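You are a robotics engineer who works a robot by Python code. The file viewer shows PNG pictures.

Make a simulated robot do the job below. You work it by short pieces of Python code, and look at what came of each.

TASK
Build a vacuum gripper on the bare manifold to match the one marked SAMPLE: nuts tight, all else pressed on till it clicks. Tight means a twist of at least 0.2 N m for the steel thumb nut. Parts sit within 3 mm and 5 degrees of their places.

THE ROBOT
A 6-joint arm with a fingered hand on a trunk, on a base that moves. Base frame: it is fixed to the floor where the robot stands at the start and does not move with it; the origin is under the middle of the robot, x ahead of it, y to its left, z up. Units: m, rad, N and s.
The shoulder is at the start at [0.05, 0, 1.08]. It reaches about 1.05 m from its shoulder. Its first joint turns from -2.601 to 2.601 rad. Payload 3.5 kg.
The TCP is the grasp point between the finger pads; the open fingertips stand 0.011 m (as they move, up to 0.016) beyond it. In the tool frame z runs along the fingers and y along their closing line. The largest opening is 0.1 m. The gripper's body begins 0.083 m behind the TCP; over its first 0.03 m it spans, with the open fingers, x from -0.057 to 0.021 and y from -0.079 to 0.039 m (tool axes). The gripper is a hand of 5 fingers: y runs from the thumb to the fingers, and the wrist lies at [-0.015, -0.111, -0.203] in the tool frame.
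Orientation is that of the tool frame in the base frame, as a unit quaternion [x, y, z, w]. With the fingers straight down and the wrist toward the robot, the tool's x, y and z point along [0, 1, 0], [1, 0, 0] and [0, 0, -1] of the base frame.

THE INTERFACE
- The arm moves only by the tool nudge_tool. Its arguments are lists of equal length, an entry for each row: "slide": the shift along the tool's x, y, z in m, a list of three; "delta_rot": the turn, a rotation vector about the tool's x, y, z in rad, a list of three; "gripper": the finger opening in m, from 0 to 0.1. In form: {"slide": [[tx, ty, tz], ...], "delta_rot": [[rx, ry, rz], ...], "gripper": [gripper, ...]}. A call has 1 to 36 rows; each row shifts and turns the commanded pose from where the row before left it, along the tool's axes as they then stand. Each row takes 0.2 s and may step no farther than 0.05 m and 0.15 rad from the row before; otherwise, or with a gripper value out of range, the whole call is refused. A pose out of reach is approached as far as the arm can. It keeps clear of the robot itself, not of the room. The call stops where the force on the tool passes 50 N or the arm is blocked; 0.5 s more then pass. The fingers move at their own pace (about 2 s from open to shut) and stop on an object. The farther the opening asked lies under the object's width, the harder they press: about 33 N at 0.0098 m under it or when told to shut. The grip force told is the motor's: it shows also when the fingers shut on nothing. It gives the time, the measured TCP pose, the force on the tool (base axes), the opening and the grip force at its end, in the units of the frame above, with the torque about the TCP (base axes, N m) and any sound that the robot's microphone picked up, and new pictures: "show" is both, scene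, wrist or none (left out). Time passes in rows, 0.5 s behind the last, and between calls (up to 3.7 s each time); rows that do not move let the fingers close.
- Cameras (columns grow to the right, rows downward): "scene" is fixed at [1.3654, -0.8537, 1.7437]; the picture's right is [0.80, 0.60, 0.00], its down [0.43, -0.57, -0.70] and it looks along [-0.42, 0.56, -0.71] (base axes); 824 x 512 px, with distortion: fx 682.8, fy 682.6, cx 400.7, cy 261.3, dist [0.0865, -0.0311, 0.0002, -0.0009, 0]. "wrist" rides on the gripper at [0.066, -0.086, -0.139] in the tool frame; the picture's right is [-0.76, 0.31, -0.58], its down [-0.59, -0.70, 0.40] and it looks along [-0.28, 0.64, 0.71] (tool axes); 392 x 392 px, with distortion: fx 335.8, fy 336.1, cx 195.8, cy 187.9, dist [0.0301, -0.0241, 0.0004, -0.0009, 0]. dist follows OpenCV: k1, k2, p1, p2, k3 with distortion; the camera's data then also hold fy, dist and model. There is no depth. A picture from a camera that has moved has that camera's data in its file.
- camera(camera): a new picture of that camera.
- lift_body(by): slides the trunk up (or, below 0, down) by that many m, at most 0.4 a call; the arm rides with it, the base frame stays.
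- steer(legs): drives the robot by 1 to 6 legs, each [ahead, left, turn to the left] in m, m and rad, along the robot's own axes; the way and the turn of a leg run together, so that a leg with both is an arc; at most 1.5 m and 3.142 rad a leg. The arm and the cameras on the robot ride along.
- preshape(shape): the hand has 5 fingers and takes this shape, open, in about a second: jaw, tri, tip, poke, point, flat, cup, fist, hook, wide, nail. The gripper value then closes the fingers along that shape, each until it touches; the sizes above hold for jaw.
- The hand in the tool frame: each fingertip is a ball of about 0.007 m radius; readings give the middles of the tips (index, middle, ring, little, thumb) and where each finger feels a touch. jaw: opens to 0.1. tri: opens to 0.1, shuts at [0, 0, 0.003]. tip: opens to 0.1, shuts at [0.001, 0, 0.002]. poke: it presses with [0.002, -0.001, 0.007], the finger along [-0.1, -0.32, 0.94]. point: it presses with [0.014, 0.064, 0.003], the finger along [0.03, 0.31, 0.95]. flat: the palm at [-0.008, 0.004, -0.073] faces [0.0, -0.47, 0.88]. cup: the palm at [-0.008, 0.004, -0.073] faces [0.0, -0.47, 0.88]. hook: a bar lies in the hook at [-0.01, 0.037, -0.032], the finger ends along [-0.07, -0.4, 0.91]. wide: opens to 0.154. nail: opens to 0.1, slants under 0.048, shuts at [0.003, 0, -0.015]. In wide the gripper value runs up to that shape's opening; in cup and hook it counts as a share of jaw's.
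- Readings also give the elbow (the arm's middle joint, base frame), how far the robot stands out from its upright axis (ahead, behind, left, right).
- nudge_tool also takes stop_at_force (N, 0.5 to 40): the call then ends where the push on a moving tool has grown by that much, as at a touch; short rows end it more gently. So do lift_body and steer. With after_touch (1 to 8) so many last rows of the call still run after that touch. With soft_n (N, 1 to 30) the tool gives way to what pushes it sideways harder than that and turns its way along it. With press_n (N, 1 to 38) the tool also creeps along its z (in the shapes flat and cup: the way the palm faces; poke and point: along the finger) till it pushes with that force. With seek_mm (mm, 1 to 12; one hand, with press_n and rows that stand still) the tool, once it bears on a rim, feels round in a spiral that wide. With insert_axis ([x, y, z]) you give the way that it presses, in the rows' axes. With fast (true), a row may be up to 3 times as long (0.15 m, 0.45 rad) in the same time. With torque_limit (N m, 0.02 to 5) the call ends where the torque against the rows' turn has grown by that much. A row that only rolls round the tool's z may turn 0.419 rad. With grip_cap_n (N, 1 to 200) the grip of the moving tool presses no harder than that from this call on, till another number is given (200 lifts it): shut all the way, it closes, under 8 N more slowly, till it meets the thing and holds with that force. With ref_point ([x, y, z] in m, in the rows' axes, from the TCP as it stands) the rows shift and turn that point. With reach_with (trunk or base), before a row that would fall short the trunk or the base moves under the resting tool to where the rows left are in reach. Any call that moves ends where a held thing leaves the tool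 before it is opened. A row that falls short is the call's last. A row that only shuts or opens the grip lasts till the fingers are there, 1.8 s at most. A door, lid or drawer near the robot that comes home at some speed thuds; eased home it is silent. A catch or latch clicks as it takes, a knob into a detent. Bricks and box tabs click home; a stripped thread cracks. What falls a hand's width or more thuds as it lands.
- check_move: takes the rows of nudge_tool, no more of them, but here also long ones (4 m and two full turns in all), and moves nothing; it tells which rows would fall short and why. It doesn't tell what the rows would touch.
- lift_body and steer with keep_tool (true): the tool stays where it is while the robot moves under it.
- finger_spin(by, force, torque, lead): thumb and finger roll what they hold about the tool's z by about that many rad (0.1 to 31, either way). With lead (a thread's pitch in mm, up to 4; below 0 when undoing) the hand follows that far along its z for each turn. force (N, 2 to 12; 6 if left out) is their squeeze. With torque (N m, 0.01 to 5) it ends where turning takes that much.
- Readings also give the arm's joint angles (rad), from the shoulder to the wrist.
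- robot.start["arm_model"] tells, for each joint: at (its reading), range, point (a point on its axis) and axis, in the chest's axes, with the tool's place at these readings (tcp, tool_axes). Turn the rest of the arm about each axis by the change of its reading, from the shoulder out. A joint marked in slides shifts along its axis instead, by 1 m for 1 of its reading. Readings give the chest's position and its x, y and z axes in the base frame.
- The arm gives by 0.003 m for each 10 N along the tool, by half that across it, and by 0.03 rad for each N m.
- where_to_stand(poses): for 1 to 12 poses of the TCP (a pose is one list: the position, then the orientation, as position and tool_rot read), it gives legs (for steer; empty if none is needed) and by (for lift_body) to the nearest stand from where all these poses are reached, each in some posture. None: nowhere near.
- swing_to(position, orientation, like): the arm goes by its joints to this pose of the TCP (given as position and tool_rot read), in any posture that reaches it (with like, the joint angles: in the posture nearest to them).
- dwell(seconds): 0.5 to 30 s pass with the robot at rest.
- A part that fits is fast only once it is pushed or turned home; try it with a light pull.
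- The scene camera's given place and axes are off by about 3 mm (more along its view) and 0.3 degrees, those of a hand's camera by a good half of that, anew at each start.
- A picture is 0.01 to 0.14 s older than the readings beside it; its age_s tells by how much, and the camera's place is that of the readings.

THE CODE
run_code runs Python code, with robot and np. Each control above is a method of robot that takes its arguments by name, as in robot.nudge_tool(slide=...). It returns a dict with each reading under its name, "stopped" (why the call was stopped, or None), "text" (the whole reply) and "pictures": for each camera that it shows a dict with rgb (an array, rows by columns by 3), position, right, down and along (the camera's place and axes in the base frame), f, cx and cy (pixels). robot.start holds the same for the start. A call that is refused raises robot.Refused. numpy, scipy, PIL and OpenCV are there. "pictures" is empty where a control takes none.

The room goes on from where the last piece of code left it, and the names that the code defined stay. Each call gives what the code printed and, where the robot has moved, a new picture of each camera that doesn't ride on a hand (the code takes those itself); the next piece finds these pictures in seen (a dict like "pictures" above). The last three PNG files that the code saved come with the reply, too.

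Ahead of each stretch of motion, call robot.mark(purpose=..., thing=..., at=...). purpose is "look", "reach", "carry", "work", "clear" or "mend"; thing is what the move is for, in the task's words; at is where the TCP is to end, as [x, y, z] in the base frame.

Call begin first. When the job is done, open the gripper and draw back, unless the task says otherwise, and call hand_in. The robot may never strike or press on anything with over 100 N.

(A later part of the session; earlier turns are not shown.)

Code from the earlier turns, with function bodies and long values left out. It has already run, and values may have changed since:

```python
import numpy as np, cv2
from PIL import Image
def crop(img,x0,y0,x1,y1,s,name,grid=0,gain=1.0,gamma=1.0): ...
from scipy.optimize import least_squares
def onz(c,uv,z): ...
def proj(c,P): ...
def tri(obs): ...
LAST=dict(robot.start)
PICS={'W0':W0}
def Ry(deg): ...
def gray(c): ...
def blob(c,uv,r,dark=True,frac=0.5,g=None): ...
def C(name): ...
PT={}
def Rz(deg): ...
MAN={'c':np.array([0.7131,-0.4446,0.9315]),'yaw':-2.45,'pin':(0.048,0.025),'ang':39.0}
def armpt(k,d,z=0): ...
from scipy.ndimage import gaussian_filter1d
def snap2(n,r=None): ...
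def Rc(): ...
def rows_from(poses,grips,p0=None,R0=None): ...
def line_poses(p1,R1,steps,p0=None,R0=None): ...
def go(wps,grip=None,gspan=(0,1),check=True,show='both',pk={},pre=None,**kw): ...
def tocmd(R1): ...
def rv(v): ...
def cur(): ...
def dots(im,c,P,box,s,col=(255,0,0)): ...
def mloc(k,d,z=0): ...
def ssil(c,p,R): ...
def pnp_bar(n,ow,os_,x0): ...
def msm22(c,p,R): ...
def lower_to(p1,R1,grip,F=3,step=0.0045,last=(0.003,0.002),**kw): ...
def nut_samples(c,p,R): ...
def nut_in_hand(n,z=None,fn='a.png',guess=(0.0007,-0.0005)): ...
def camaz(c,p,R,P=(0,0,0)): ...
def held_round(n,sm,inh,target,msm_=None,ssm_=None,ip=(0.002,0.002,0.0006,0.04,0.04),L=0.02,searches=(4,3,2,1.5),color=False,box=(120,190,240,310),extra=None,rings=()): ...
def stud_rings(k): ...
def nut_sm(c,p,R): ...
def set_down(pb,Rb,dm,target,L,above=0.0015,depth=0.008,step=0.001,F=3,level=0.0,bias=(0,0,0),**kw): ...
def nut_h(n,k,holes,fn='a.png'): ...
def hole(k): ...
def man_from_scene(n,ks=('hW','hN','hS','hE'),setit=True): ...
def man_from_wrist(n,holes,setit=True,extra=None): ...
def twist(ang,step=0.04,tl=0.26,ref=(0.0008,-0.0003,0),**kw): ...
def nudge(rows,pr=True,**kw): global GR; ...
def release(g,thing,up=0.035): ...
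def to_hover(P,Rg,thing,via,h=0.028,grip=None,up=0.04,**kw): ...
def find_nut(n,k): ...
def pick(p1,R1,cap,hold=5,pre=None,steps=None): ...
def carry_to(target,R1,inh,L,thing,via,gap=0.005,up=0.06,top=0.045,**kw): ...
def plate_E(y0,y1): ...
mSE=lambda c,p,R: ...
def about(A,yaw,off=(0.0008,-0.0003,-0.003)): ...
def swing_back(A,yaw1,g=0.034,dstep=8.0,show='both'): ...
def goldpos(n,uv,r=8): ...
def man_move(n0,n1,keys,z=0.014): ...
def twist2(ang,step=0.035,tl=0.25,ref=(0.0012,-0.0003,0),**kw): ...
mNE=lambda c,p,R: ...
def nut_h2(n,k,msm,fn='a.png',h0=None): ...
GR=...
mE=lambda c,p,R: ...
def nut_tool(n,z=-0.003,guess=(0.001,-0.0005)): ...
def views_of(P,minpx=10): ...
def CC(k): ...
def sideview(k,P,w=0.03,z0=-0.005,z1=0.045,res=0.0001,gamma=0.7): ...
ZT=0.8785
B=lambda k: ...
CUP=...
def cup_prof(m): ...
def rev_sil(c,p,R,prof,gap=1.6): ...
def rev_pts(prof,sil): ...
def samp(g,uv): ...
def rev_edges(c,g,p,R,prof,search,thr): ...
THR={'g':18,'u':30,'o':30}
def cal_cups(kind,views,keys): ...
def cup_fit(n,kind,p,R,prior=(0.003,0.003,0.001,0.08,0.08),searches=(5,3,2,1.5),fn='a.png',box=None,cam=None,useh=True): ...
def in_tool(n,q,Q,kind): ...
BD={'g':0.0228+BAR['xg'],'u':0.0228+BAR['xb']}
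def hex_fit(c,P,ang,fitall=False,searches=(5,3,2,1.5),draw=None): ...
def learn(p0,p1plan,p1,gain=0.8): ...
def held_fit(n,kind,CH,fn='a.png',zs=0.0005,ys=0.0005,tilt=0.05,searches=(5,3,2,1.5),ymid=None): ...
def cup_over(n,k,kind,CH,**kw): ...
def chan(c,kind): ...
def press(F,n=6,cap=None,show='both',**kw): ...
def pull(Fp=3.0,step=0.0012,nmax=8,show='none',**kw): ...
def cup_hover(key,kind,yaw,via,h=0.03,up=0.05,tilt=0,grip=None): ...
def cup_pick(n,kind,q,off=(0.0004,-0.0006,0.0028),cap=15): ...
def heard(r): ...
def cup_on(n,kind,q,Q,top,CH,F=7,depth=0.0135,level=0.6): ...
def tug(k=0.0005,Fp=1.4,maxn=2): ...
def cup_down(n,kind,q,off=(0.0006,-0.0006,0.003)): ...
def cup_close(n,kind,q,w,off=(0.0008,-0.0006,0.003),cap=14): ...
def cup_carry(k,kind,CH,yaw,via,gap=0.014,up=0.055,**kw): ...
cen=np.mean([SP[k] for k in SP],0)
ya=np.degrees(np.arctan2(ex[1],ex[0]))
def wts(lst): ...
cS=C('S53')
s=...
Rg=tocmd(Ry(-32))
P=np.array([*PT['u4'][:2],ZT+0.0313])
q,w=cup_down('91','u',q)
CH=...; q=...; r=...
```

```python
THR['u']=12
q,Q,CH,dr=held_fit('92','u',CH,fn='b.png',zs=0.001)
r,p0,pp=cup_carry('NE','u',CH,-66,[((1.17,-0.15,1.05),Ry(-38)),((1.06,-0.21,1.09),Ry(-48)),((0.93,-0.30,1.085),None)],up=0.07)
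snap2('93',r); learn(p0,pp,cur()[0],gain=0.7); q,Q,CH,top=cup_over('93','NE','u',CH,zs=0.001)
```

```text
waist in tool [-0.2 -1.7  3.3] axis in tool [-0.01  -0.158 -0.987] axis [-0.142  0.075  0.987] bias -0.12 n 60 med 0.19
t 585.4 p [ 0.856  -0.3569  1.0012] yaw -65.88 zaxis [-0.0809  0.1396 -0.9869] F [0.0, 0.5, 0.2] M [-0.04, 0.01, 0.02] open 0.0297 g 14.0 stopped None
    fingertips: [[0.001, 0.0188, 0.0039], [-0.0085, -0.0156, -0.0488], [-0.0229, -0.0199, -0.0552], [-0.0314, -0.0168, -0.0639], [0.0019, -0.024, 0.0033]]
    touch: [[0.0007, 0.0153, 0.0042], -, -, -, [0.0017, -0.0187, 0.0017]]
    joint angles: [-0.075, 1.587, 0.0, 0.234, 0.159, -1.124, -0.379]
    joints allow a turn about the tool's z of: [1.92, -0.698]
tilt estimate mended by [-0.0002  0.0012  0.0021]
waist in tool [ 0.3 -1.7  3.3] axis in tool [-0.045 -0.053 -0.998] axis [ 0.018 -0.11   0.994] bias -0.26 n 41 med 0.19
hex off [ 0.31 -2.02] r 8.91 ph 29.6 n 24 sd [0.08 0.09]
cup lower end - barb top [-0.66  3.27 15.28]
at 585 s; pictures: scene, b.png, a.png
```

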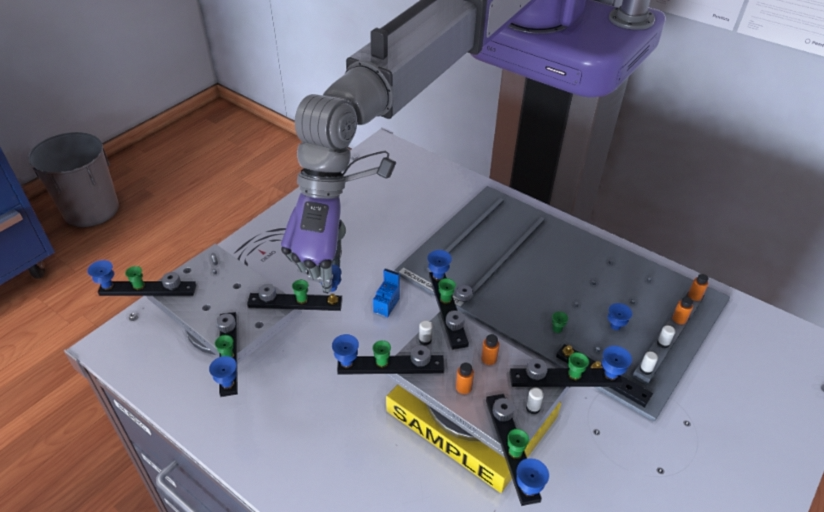

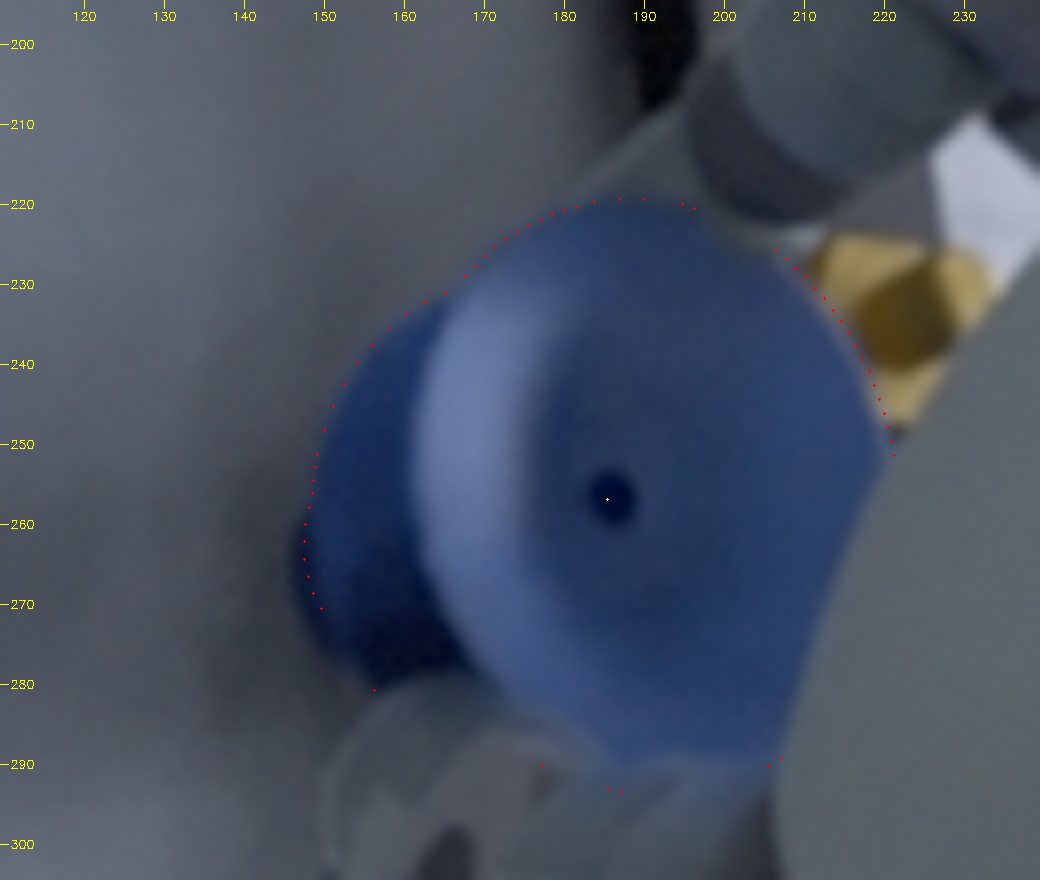

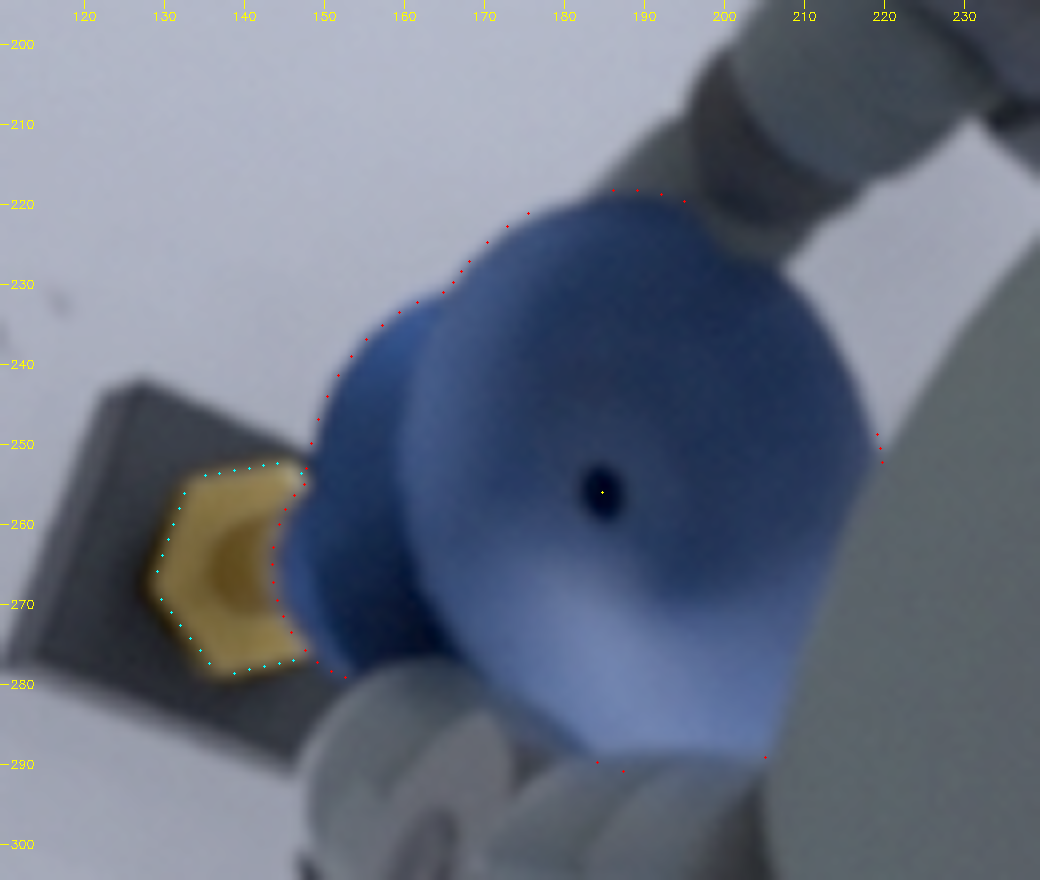

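```python
rev_edges0=rev_edges; GAM=[1.0]
def rev_edges(c,g,p,R,prof,search,thr):
    sil=rev_sil(c,p,R,prof); P,T=rev_pts(prof,sil); u=proj(c,P@R.T+p); N=np.array([s[3] for s in sil])
    im=((c['rgb'].astype(np.float32)/255)**GAM[0]*255).astype(np.float32); Y=(im@np.array([0.3,0.59,0.11],np.float32)).astype(np.float32)
    t=np.arange(-search,search+.01,0.1)
    f=lambda G,o:cv2.remap(G,(u[:,0:1]+N[:,0:1]*(t+o)).astype(np.float32),(u[:,1:2]+N[:,1:2]*(t+o)).astype(np.float32),cv2.INTER_CUBIC)
    gc=gaussian_filter1d(f(g,-0.7)-f(g,0.7),4,axis=1,mode='nearest'); gy=np.abs(gaussian_filter1d(f(Y,-0.6)-f(Y,0.6),3,axis=1,mode='nearest'))
    gr=np.sqrt(np.clip(gc,0,None)**2*0.6+gy**2*(1.0 if search<3.5 else 0.3)); j=gr.argmax(1); uv=u+N*t[j][:,None]
    ins=samp(g,uv-N*2.5); out=samp(g,uv+N*3); H,W=g.shape
    rel=lambda x,v:x/(samp(Y,v)*0+samp(gray(c).astype(np.float32),v)+20)
    ok=(j>0)&(j<len(t)-1)&(rel(ins,uv-N*2.5)>0.16)&(rel(out,uv+N*3)<rel(ins,uv-N*2.5)*0.5)&(uv[:,0]>2)&(uv[:,1]>2)&(uv[:,0]<W-3)&(uv[:,1]<H-3)
    return [s for s,o in zip(sil,ok) if o],uv[ok],N[ok]
up_t=lambda n:(PICS['W'+n]['Rt'].T@np.array([0,0,1.]))
for gm in (1.0,2.2):
    GAM[0]=gm; print('gamma',gm)
    cup_fit('81','g',armpt('SW',BD['g'],0.014),np.eye(3),prior=(0.003,0.003,0.003,0.1,0.1),fn=None)
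    cup_fit('91','u',[1.2132,-0.1421,ZT],np.eye(3),prior=(0.003,0.003,0.003,0.1,0.1),fn=None)
    cup_fit('83','u',[1.2166,-0.0164,ZT],np.eye(3),prior=(0.003,0.003,0.003,0.1,0.1),fn=None)
    cup_fit('69','g',[1.1442,-0.0149,ZT],np.eye(3),prior=(0.003,0.003,0.003,0.1,0.1),fn=None)
    held_fit('92','u',CH,fn='b.png',zs=0.001,tilt=0.1); held_fit('93','u',CH,fn='a.png',zs=0.001,tilt=0.1)
```

```text
gamma 1.0
cup low end [ 0.5943 -0.5129  0.9455] axis [-0.003 -0.018  1.   ] n 70 med 0.12 sd [0.1 0.3 0.5 8.1 5.9]
cup low end [ 1.2135 -0.1423  0.8778] axis [-0.006 -0.01   1.   ] n 83 med 0.25 sd [0.1 0.2 0.3 7.4 5. ]
cup low end [ 1.2167 -0.0162  0.8782] axis [ 0.002 -0.008  1.   ] n 75 med 0.11 sd [0.2 0.2 0.3 5.6 6.7]
cup low end [ 1.1462 -0.0172  0.8714] axis [ 0.057 -0.05   0.997] n 74 med 0.19 sd [ 0.3  0.4  0.7 10.   8.8]
waist in tool [-0.3 -1.7  3.1] axis in tool [-0.028 -0.078 -0.997] axis [-0.084  0.017  0.996] bias 0.01 n 57 med 0.17
waist in tool [ 0.4 -1.8  3.4] axis in tool [-0.041 -0.067 -0.997] axis [ 0.016 -0.096  0.995] bias -0.33 n 56 med 0.15
gamma 2.2
cup low end [ 0.5942 -0.5127  0.9466] axis [-0.001 -0.011  1.   ] n 70 med 0.10 sd [0.1 0.3 0.5 6.7 5. ]
cup low end [ 1.2133 -0.1423  0.8783] axis [-0.001  0.004  1.   ] n 86 med 0.20 sd [0.1 0.2 0.3 6.6 5.5]
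cup low end [ 1.2167 -0.0161  0.8787] axis [-0.006 -0.005  1.   ] n 75 med 0.14 sd [0.2 0.2 0.3 7.1 6.7]
cup low end [ 1.1444 -0.0152  0.8775] axis [ 0.01 -0.01  1.  ] n 70 med 0.15 sd [0.3 0.4 0.7 8.1 8.4]
waist in tool [-0.2 -1.8  3.3] axis in tool [-0.007 -0.149 -0.989] axis [-0.133  0.072  0.988] bias -0.05 n 60 med 0.19
waist in tool [ 0.5 -1.8  3.3] axis in tool [-0.037 -0.063 -0.997] axis [ 0.021 -0.098  0.995] bias -0.07 n 57 med 0.18
at 585 s; pictures: b.png, a.png
```

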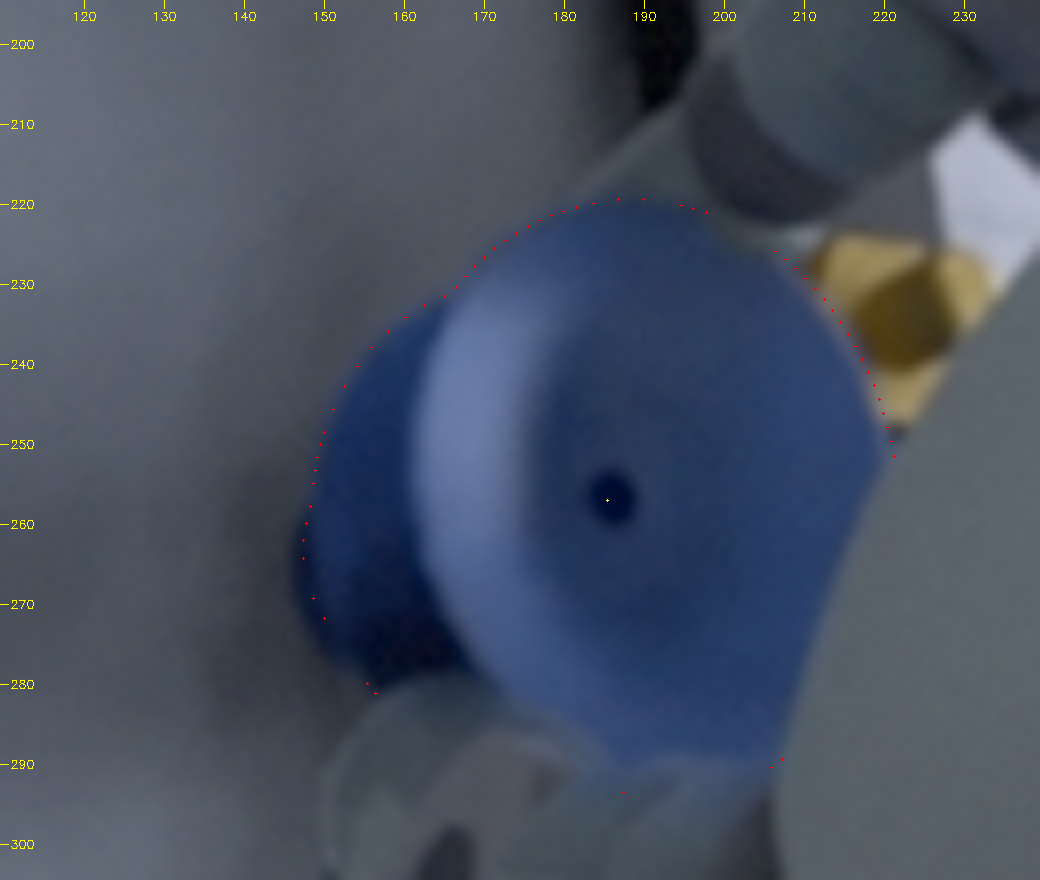

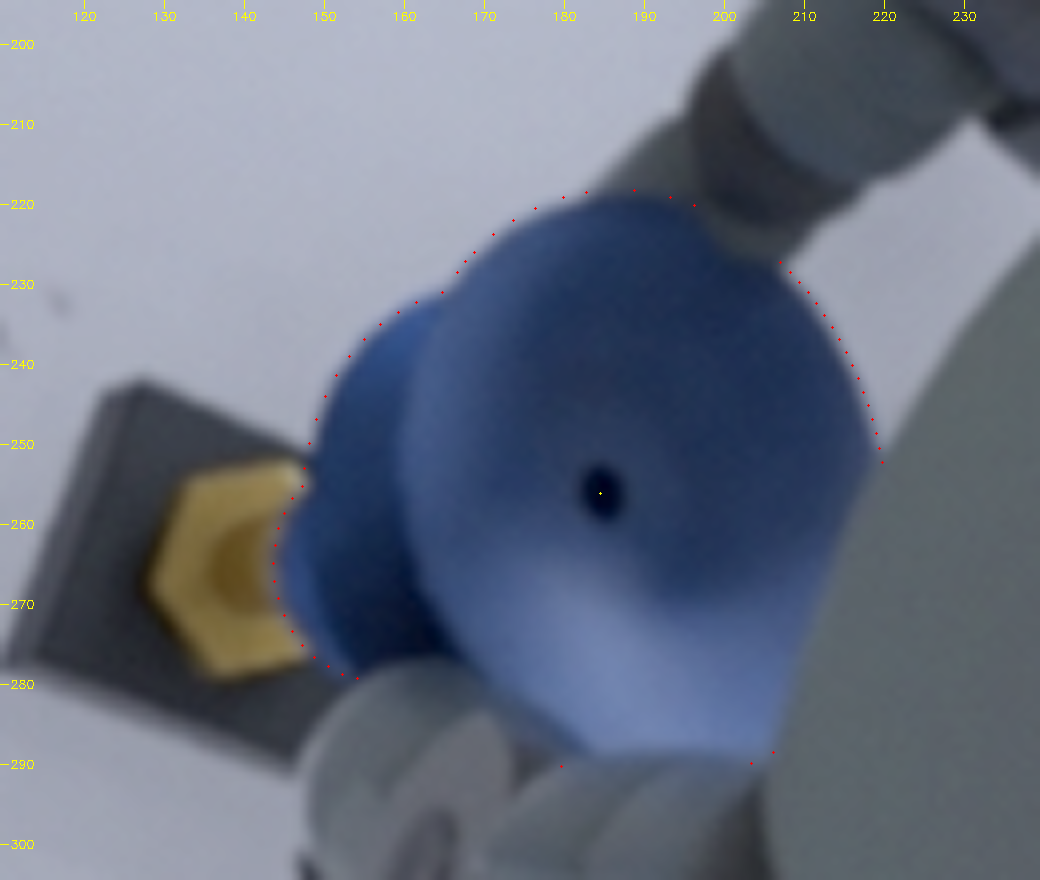

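```python
GAM[0]=2.2
q,Q,CH,top=cup_over('93','NE','u',CH,zs=0.001,tilt=0.1)
def cup_align(n,k,kind,q,Q,top,CH,gap=0.007,level=1.0):
    p,R=cur(); w=np.cross(Q[:,2],[0,0,1])*level; R1=rv(w)@Rc(); p1=top+[0,0,gap]+rv(w)@(p-q)
    r=nudge(rows_from(line_poses(p1,R1,[1,1.3,1,0.5]),[GR]*4),show='wrist'); snap2(n,r); return cup_over(n,k,kind,CH)
q,Q,CH,top=cup_align('94','NE','u',q,Q,top,CH,gap=0.008)
```

```text
waist in tool [ 0.5 -1.8  3.3] axis in tool [-0.037 -0.063 -0.997] axis [ 0.021 -0.098  0.995] bias -0.07 n 57 med 0.18
hex off [ 0.31 -2.02] r 8.91 ph 29.6 n 24 sd [0.08 0.09]
cup lower end - barb top [-0.65  3.09 15.28]
t 586.5 p [ 0.8559 -0.3558  0.9933] yaw -66.03 zaxis [-0.0586  0.0448 -0.9973] F [-0.2, -0.2, 0.8] M [0.01, 0.03, 0.03] open 0.0296 g 14.5 stopped None
    fingertips: [[0.001, 0.0188, 0.0039], [-0.0085, -0.0156, -0.0488], [-0.0229, -0.0199, -0.0552], [-0.0314, -0.0168, -0.0639], [0.0007, -0.0236, 0.0039]]
    touch: [[0.0016, 0.0153, 0.0041], -, -, -, [-0.0008, -0.0192, 0.0016]]
    joint angles: [-0.07, 1.566, 0.0, 0.213, 0.188, -1.009, -0.407]
    joints allow a turn about the tool's z of: [2.094, -1.047]
waist in tool [-0.1 -1.7  3.3] axis in tool [-0.038 -0.061 -0.997] axis [-0.002 -0.006  1.   ] bias 0.03 n 58 med 0.14
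hex off [-0.03 -1.29] r 8.84 ph 29.9 n 24 sd [0.08 0.1 ]
cup lower end - barb top [-0.78  0.35  7.2 ]
at 587 s; pictures: scene, a.png
```

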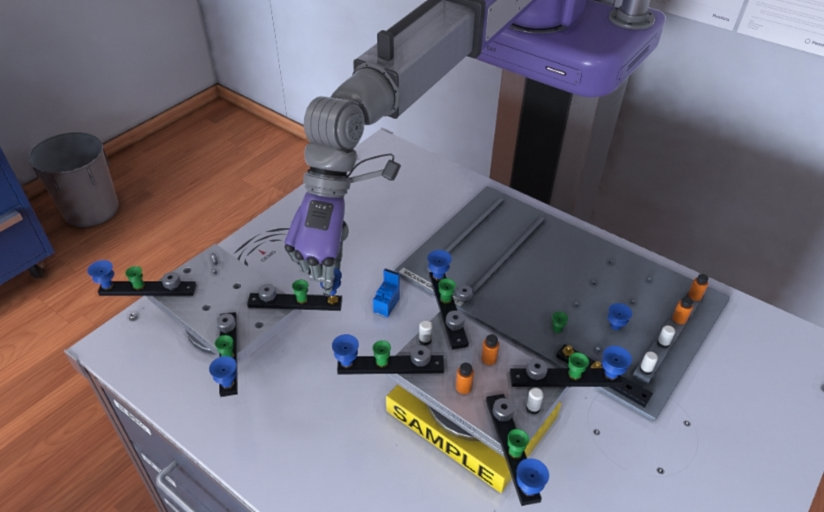

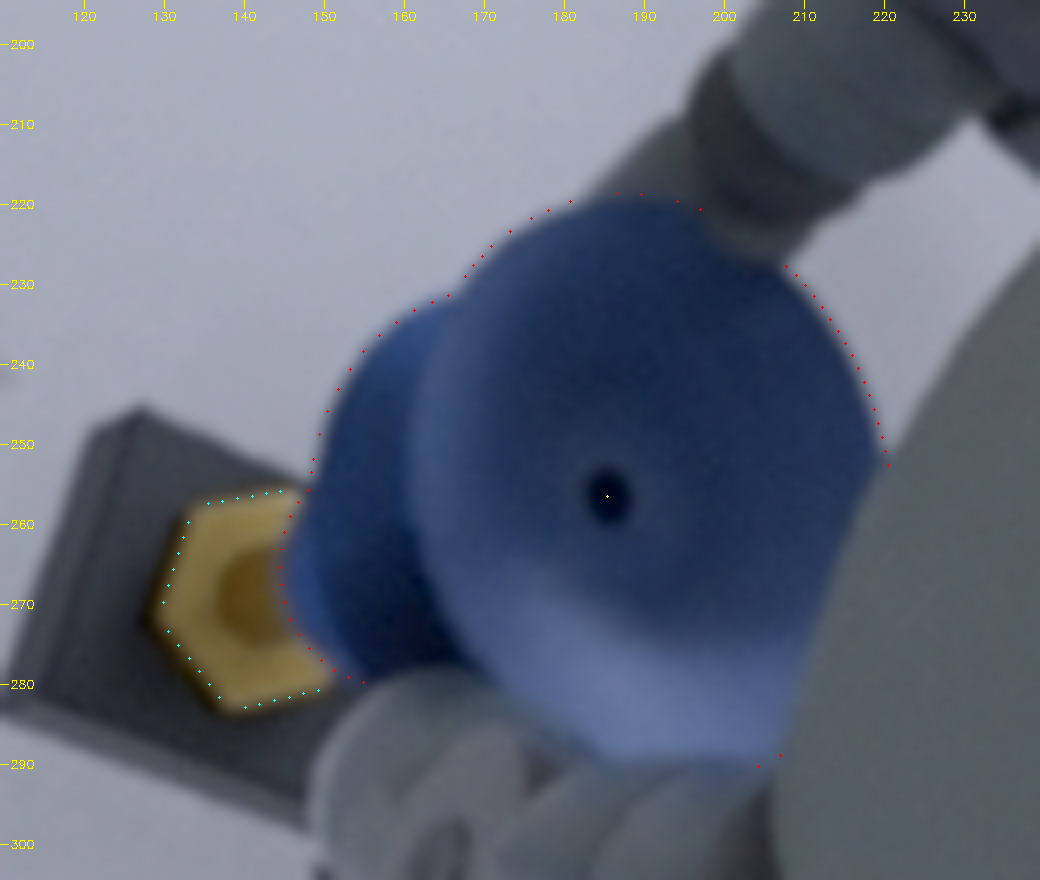

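```python
r,q,Q,CH=cup_on('95','u',q,Q,top,CH,level=0.0,F=6.5,depth=0.0135)
if any('snap' in h for h in heard(r)): r,F=tug(k=0.0006,maxn=3)
```

```text
t 589.5 p [ 0.8579 -0.3556  0.9763] yaw -66.03 zaxis [-0.0586  0.0448 -0.9973] F [-0.1, -0.3, 2.3] M [0.02, 0.05, -0.03] open 0.0297 g 14.1 stopped stopped in row 11: the force on the tool changed by as much as was asked; the commanded pose now lies on the row's line, as far along as the tool got
    fingertips: [[0.001, 0.0188, 0.0039], [-0.0085, -0.0156, -0.0488], [-0.0229, -0.0199, -0.0552], [-0.0314, -0.0168, -0.0639], [-0.0004, -0.024, 0.0034]]
    touch: [[0.0013, 0.0151, 0.0032], -, -, -, [-0.0001, -0.019, 0.0019]]
    joint angles: [-0.072, 1.541, 0.0, 0.213, 0.188, -0.984, -0.41]
    joints allow a turn about the tool's z of: [2.094, -1.222]
    heard: snap
    stopped in row 11: the force on the tool changed by as much as was asked; the commanded pose now lies on the row's line, as far along as the tool got
waist in tool [-0.4 -1.8  3.2] axis in tool [-0.037 -0.069 -0.997] axis [-0.004  0.002  1.   ] bias 0.06 n 55 med 0.13
lower end - barb top [ 0.79 -0.26 -9.4 ] ['heard: snap']
rose 2.2 mm, force [-1.5  0.9 -1. ] [-1.1, 0.9, -1.2] z 0.9767 [] None
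at 590 s; pictures: scene, a.png
```

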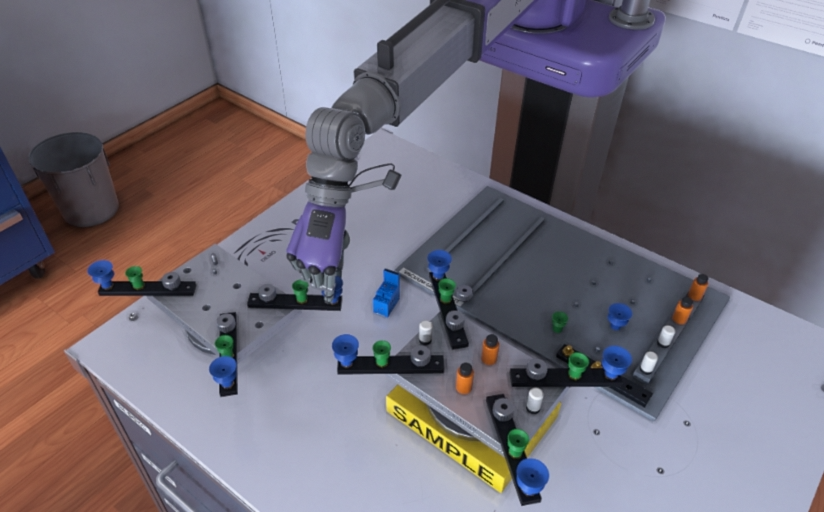

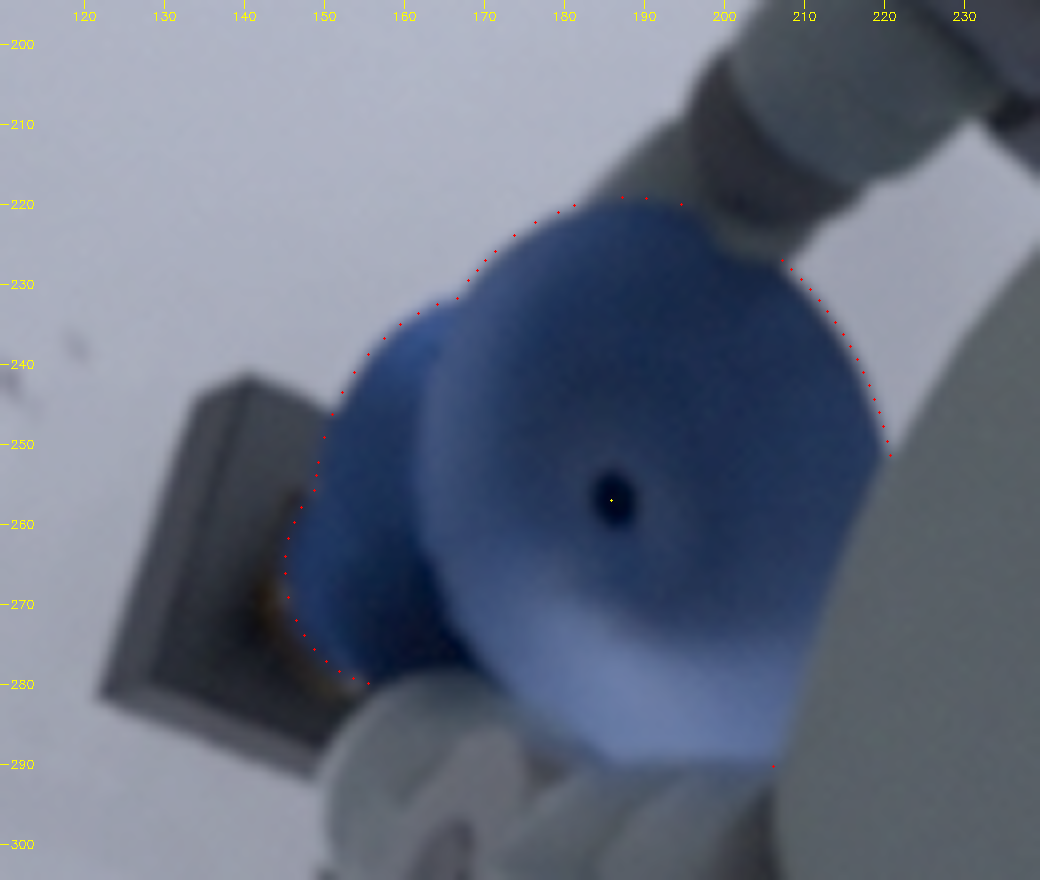

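```python
r=release(0.048,'blue suction cup')
print(tri([(CC('W90'),(163,143)),(CC('W88'),(125,125)),(C('S89'),(650,355.5))]))
print(tri([(CC('W90'),(55,116)),(CC('W88'),(68,119)),(C('S89'),(667,329.5))]))
print(tri([(CC('W61'),(220,77)),(CC('W12'),(310,24)),(C('S89'),(702,278))]))
a=np.hstack([sideview('W90',np.array([1.2835,-0.1435,0.8785]),w=0.025,z0=-0.01,z1=0.065),sideview('W12',np.array([1.286,0.0455,0.8785]),w=0.025,z0=-0.01,z1=0.065)])
Image.fromarray(a).save('a.png')
```

```text
t 592.1 p [ 0.8575 -0.3562  0.9779] yaw -66.03 zaxis [-0.059   0.0467 -0.9972] F [-0.2, -0.3, -0.2] M [-0.01, 0.01, -0.01] open 0.0488 g 0.0 stopped None
    mean force: [-0.37, 0.3, -0.42]
    fingertips: [[-0.0004, 0.0308, 0.0043], [-0.0088, -0.0129, -0.0354], [-0.0245, -0.017, -0.0413], [-0.0327, -0.0164, -0.0491], [-0.0001, -0.0325, 0.0032]]
    joint angles: [-0.072, 1.543, 0.0, 0.213, 0.19, -0.986, -0.41]
    joints allow a turn about the tool's z of: [2.094, -1.222]
(array([ 1.288 , -0.1441,  0.927 ]), [0.0017934165756920914, 0.002316925894473364, 0.0006077115974104159])
(array([ 1.2891, -0.0815,  0.9263]), [0.0005202173506065746, 0.0014856223450768857, 0.000970591696481997])
(array([1.2924, 0.0448, 0.9351]), [0.0009881441723151234, 0.0009873328471597023, 0.00027526556603511425])
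at 592 s; pictures: scene, a.png
```

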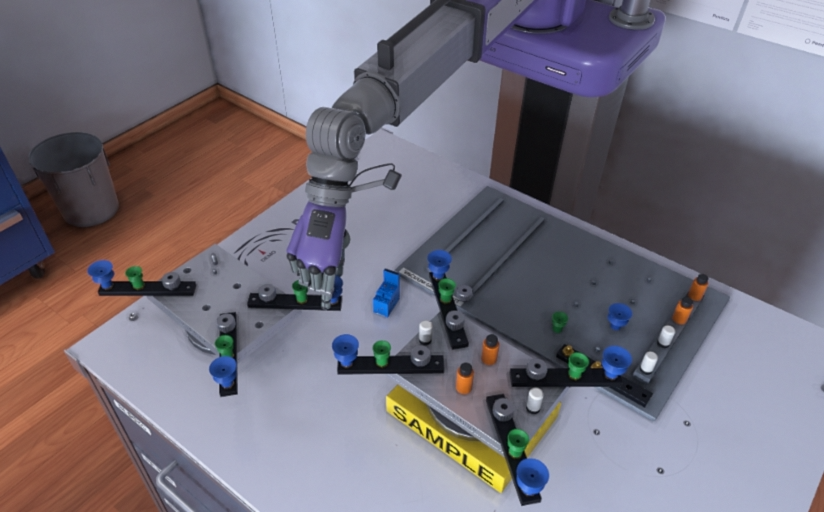

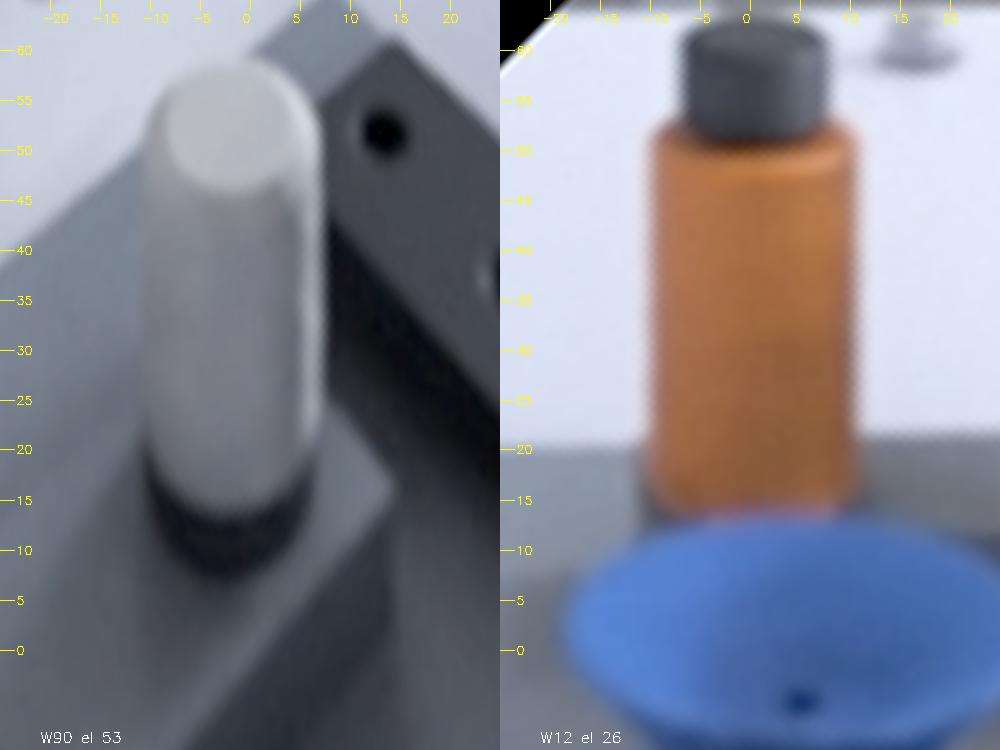

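```python
PL={'w':dict(r0=0.0086,z0=0.006,r=0.0091,z1=0.032,rt=0.0063,L=0.0345,name='white plug'),'o':dict(r=0.0101,z1=0.033,rc=0.0073,L=0.043,name='orange plug')}
def plug_prof(kind,m=None,stem=0):
    m=m or PL[kind]
    if kind=='w': pr=[(0,m['r0']),(m['z0'],m['r0']),(m['z0']+0.0002,m['r']),(m['z1'],m['r']),(m['L'],m['rt'])]
    else: pr=[(0,m['r']-0.001),(0.001,m['r']),(m['z1'],m['r']),(m['z1']+0.0015,m['r']-0.0015),(m['z1']+0.0016,m['rc']),(m['L']-0.001,m['rc']),(m['L'],m['rc']-0.001)]
    return ([(-stem,0.005),(-stem+0.001,0.006),(-0.0001,0.006)] if stem else [])+pr
def lin(c):
    if 'lin' not in c: c['lin']=((c['rgb'].astype(np.float32)/255)**2.2*255).astype(np.float32)
    return c['lin']
def any_edges(c,u,N,search,mask=None):
    im=lin(c); t=np.arange(-search,search+.01,0.1)
    f=lambda o:cv2.remap(im,(u[:,0:1]+N[:,0:1]*(t+o)).astype(np.float32),(u[:,1:2]+N[:,1:2]*(t+o)).astype(np.float32),cv2.INTER_CUBIC)
    gr=gaussian_filter1d(np.linalg.norm(f(-0.6)-f(0.6),axis=2),3,axis=1,mode='nearest'); j=(gr*np.exp(-0.5*(t/(1.3*search))**2)).argmax(1); i=np.arange(len(j))
    for _ in range(8):
        jp=np.minimum(j+1,len(t)-1); jm=np.maximum(j-1,0); j=np.where(gr[i,jp]>gr[i,j],jp,np.where(gr[i,jm]>gr[i,j],jm,j))
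    uv=u+N*t[j][:,None]; H,W=im.shape[:2]; w=np.clip(gr[i,j]/6,0,1)*(j>0)*(j<len(t)-1)*(uv[:,0]>2)*(uv[:,1]>2)*(uv[:,0]<W-3)*(uv[:,1]<H-3)
    if mask is not None: w=w*mask(u)
    return uv,w
def plug_samples(c,kind,p,R,prof):
    sil=rev_sil(c,p,R,prof); az=np.radians(camaz(c,p,R)); n=len(prof); ex=[]
    if kind=='w': ex=[(n-2,1.0,a) for a in az+np.radians(np.arange(-80,81,16))]+[(n-3,0.0,a) for a in az+np.radians(np.arange(-66,67,11))]
    else: ex=[(n-3,0.0,a) for a in az+np.radians(np.arange(-70,71,14))]
    for i,a,t in ex:
        P,T=rev_pts(prof,[(i,a,t,0,0)]); u=proj(c,P@R.T+p)[0]; d=proj(c,(P+T*1e-4)@R.T+p)[0]-u; d/=np.linalg.norm(d); sil.append((i,a,t,np.array([d[1],-d[0]]),u))
    return sil
def cal_plug(kind,views,keys,zh):
    m=PL[kind]; nk=len(keys); x=np.concatenate([[m[k] for k in keys],[zh]]+[np.array(P[:2]) for _,P in views]); x0=x.copy(); mk=lambda x:{**m,**dict(zip(keys,x[:nk]))}; cams=[CC(k) for k,_ in views]
    pos=lambda x,i:np.array([*x[nk+1+2*i:nk+3+2*i],x[nk]])
    for se in (5,4,3,2,1.5):
        M=[]
        for i,c in enumerate(cams):
            sil=plug_samples(c,kind,pos(x,i),np.eye(3),plug_prof(kind,mk(x))); N=np.array([s[3] for s in sil]); uv,w=any_edges(c,np.array([s[4] for s in sil]),N,se if c['rgb'].shape[1]<400 else se*0.5+0.5); M.append((sil,uv,N,w))
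        def f(x):
            pr=plug_prof(kind,mk(x)); out=[]
            for i,(c,(sil,uv,N,w)) in enumerate(zip(cams,M)):
                e=w*((proj(c,rev_pts(pr,sil)[0]+pos(x,i))-uv)*N).sum(1)/0.5; k=max(1,se*0.6); out.append(np.sign(e)*k*np.sqrt(np.log1p((e/k)**2)))
                same=[j for j in range(len(views)) if views[j][1] is views[i][1]]; out.append((pos(x,i)-np.mean([pos(x,j) for j in same],0))[:2]/0.0002)
            return np.concatenate(out+[(x[:nk+1]-x0[:nk+1])/0.001])
        s=least_squares(f,x,x_scale=1e-3); x=s.x
    print({k:round(v*1000,2) for k,v in zip(keys,x)},'zh',x[nk],'med',np.median(np.abs(s.fun))*0.5); print([(v[0],np.round(pos(x,i)[:2],4)) for i,v in enumerate(views)]); return mk(x),[pos(x,i) for i in range(len(views))],M
w2=(1.287,-0.144); w1=(1.2885,-0.0815); o1=(1.2915,0.045)
mw,Pw,Mw=cal_plug('w',[('W90',w2),('W90',w1),('W91',w2),('W88',w2),('W88',w1),('W89',w1),('S89',w1),('S89',w2)],['r0','z0','r','z1','rt','L'],0.8925)
mo,Po,Mo=cal_plug('o',[('W61',o1),('W12',o1),('W11',o1),('W78',o1),('S89',o1)],['r','z1','rc','L'],0.8925)
c=CC('W90'); box=(10,90,190,190); im=crop(c['rgb'],*box,6,'a.png',10,gamma=0.7)
for i in (0,1): dots(im,c,rev_pts(plug_prof('w',mw),Mw[i][0])[0]+Pw[i],box,6)
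Image.fromarray(im).save('a.png')
c=CC('W61'); box=(160,55,250,135); im=crop(c['rgb'],*box,10,'b.png',10,gamma=0.7); dots(im,c,rev_pts(plug_prof('o',mo),Mo[0][0])[0]+Po[0],box,10); Image.fromarray(im).save('b.png')
```

```text
{'r0': np.float64(9.02), 'z0': np.float64(7.75), 'r': np.float64(8.98), 'z1': np.float64(33.54), 'rt': np.float64(6.41), 'L': np.float64(35.42)} zh 0.8922564124735041 med 0.16208438128900232
[('W90', array([ 1.2875, -0.1443])), ('W90', array([ 1.2887, -0.0812])), ('W91', array([ 1.2883, -0.1439])), ('W88', array([ 1.2888, -0.1444])), ('W88', array([ 1.2901, -0.0812])), ('W89', array([ 1.2894, -0.0806])), ('S89', array([ 1.2898, -0.0809])), ('S89', array([ 1.2885, -0.144 ]))]
{'r': np.float64(10.98), 'z1': np.float64(33.3), 'rc': np.float64(8.1), 'L': np.float64(45.29)} zh 0.8925941676377668 med 0.1735896900896523
[('W61', array([1.2917, 0.0455])), ('W12', array([1.2925, 0.0448])), ('W11', array([1.2922, 0.0456])), ('W78', array([1.2926, 0.0448])), ('S89', array([1.2924, 0.0451]))]
at 592 s; pictures: a.png, b.png
```

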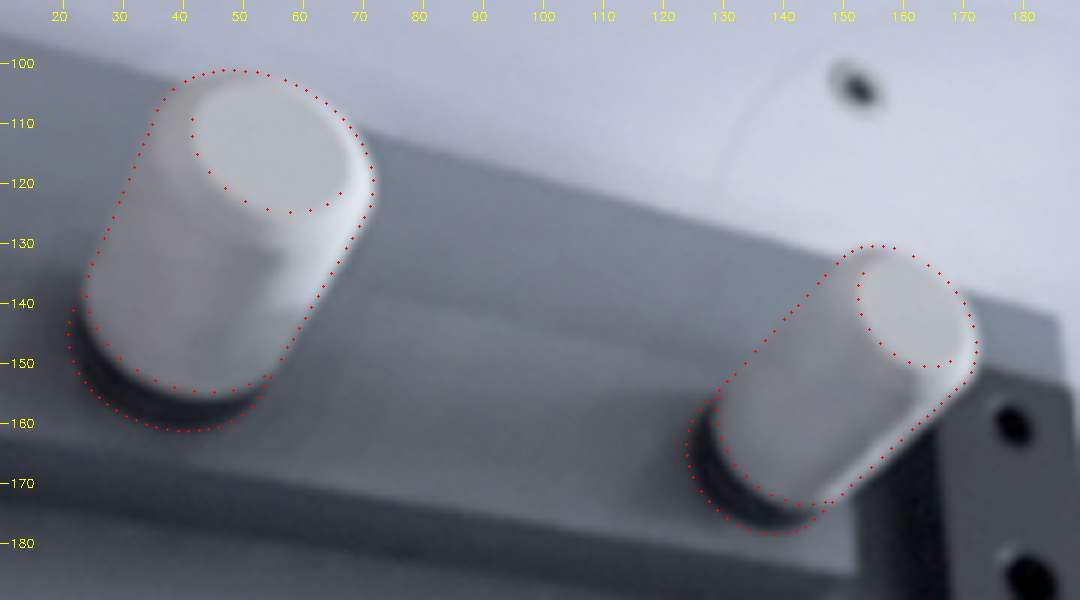

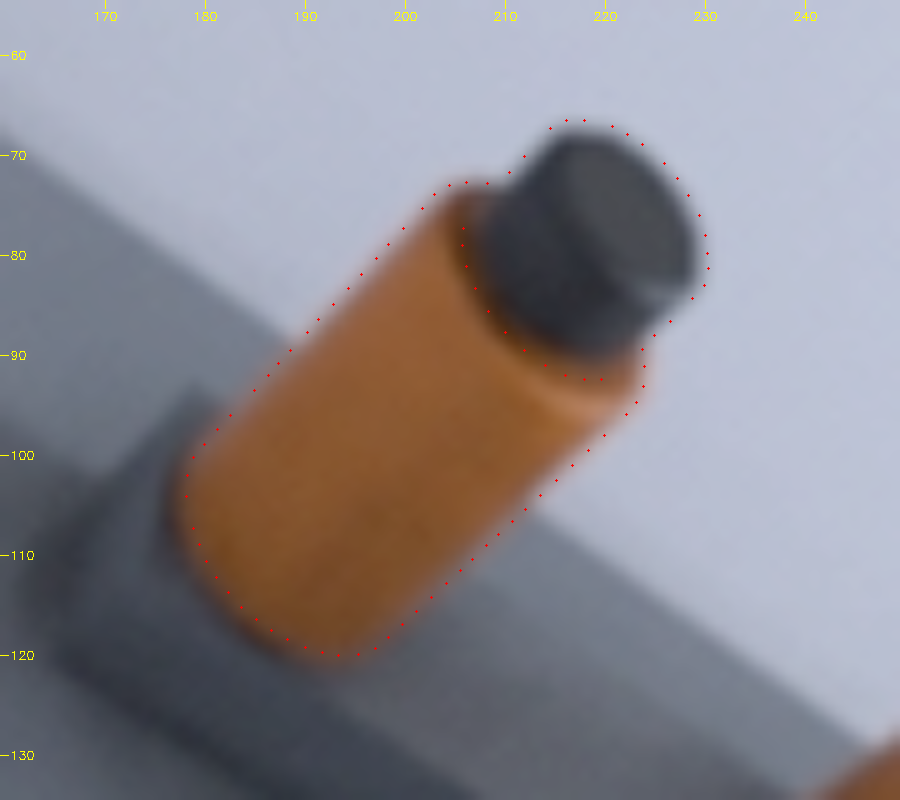

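```python
PL['w'].update(mw); PL['o'].update(mo); ZH=0.8924
for k in PL: PL[k]['grip']=0.027
PT.update(o1=np.array([1.2922,0.0452,ZH]),o2=np.array([1.2909,-0.0178,ZH]),w1=np.array([1.2896,-0.081,ZH]),w2=np.array([1.2883,-0.144,ZH]))
def finger_mask(n):
    """pixels hidden by the thumb or the hand in a wrist picture"""
    c=CC('W'+n); P=PICS['W'+n]; t=P['tips'][4]; u=proj(c,P['tcp']+P['Rt']@t)[0]; d=u-np.array([172.,277.])
    im=np.ones((392,392),np.float32); poly=np.array([[150,286],[153,273],[161,265],[173,263],[182,268],[190,276],[215,274],[215,330],[152,320]],float)+d
    cv2.fillPoly(im,[np.round(poly).astype(np.int32)],0); cv2.fillPoly(im,[np.array([[203,300],[208,270],[218,245],[235,218],[275,160],[392,100],[392,392],[200,392]],np.int32)],0)
    return (lambda uv:(samp(im,uv)>0.99)*1.0),im
def plug_fit(n,kind,p,R,prior=(0.003,0.003,0.0004,0.002,0.002),searches=(5,3,2,1.5),fn='a.png',stem=0,ymid=None,frame=np.eye(3)):
    m=PL[kind]; c=CC('W'+n); prof=plug_prof(kind,stem=stem); x=np.zeros(6); pr=np.array(list(prior)+[0.3]); W=np.array([0,0,m['grip']]); p=np.array(p,float); mask,mi=finger_mask(n)
    def ps(x): R1=rv(frame@[x[3],x[4],0])@R; return p+R@W+frame@x[:3]-R1@W,R1
    for se in searches:
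        q,Q=ps(x); sil=plug_samples(c,kind,q,Q,prof); N=np.array([s[3] for s in sil]); uv,w=any_edges(c,np.array([s[4] for s in sil]),N,se,mask); P=rev_pts(prof,sil)[0]
        def f(x):
            q,Q=ps(x); e=w*(((proj(c,P@Q.T+q)-uv)*N).sum(1)+x[5])/0.6; k=max(1,se*0.6); return np.concatenate([np.sign(e)*k*np.sqrt(np.log1p((e/k)**2)),x/pr])
        s=least_squares(f,x,x_scale=pr); x=s.x
    q,Q=ps(x); Pp=PICS['W'+n]; a,B=Pp['Rt'].T@(q-Pp['tcp']),Pp['Rt'].T@Q
    print('plug shoulder',np.round(q,4),'axis',np.round(Q[:,2],3),'| grip point in tool',np.round((a+B@W)*1000,1),'axis in tool',np.round(B[:,2],3),'bias %.2f n %d med %.2f'%(x[5],(w>0).sum(),np.median(np.abs(s.fun[:-6][w>0]))*0.6))
    box=(105,200,235,315); im=crop(c['rgb'],*box,8,fn or 'x.jpg',10,gamma=0.7); dots(im,c,(P@Q.T+q)[w>0],box,8); dots(im,c,(P@Q.T+q)[w==0],box,8,(0,120,255))
    if fn: Image.fromarray(im).save(fn)
    return q,Q,(a,B),(im,box,8)
def plug_hover(key,kind,yaw,via,h=0.035,up=0.055,grip=0.032):
    Rg=tocmd(Ry(yaw)); P=PT[key]+[0,0,PL[kind]['grip']+0.003]; p0=cur()[0]
    r=to_hover(P,Rg,PL[kind]['name'],[(v[0],tocmd(v[1]) if v[1] is not None else Rg) for v in via],h=h,grip=grip,up=up,gspan=(0.2,1)); return r,p0,P+[0,0,h]
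r,p0,pp=plug_hover('w2','w',-32,[((0.93,-0.30,1.07),Ry(-60)),((1.07,-0.21,1.07),Ry(-48)),((1.23,-0.14,1.04),None)],h=0.03)
snap2('96',r); learn(p0,pp,cur()[0],gain=0.5); man_from_scene('96')
q,Q,PH,dr=plug_fit('96','w',PT['w2'],np.eye(3))
```

```text
t 596.2 p [ 1.2893 -0.1456  0.954 ] yaw -32.00 zaxis [ 0.  0. -1.] F [-0.4, -0.1, 0.4] M [-0.01, 0.0, 0.01] open 0.0302 g 0.0 stopped None
    fingertips: [[0.0001, 0.0237, 0.0039], [-0.0086, -0.0118, -0.0321], [-0.0228, -0.017, -0.0411], [-0.0327, -0.0164, -0.0491], [-0.0005, -0.0239, 0.0032]]
    joint angles: [-0.684, 1.497, 0.0, 0.195, 0.25, -0.887, -0.417]
    joints allow a turn about the tool's z of: [2.094, -1.396]
tilt estimate mended by [ 0.0006 -0.0014 -0.0012]
manifold [ 0.7042 -0.4463 -3.7484] moved [-0.  0.] -0.01 res [ 0.1 -0.1  0.  -0.1  0.1  0.2 -0.3 -0.1]
plug shoulder [ 1.2886 -0.1438  0.8923] axis [ 0. -0.  1.] | grip point in tool [ 1.  -1.1 34.8] axis in tool [ 0.     0.002 -1.   ] bias 0.02 n 88 med 0.13
at 596 s; pictures: scene, a.png
```

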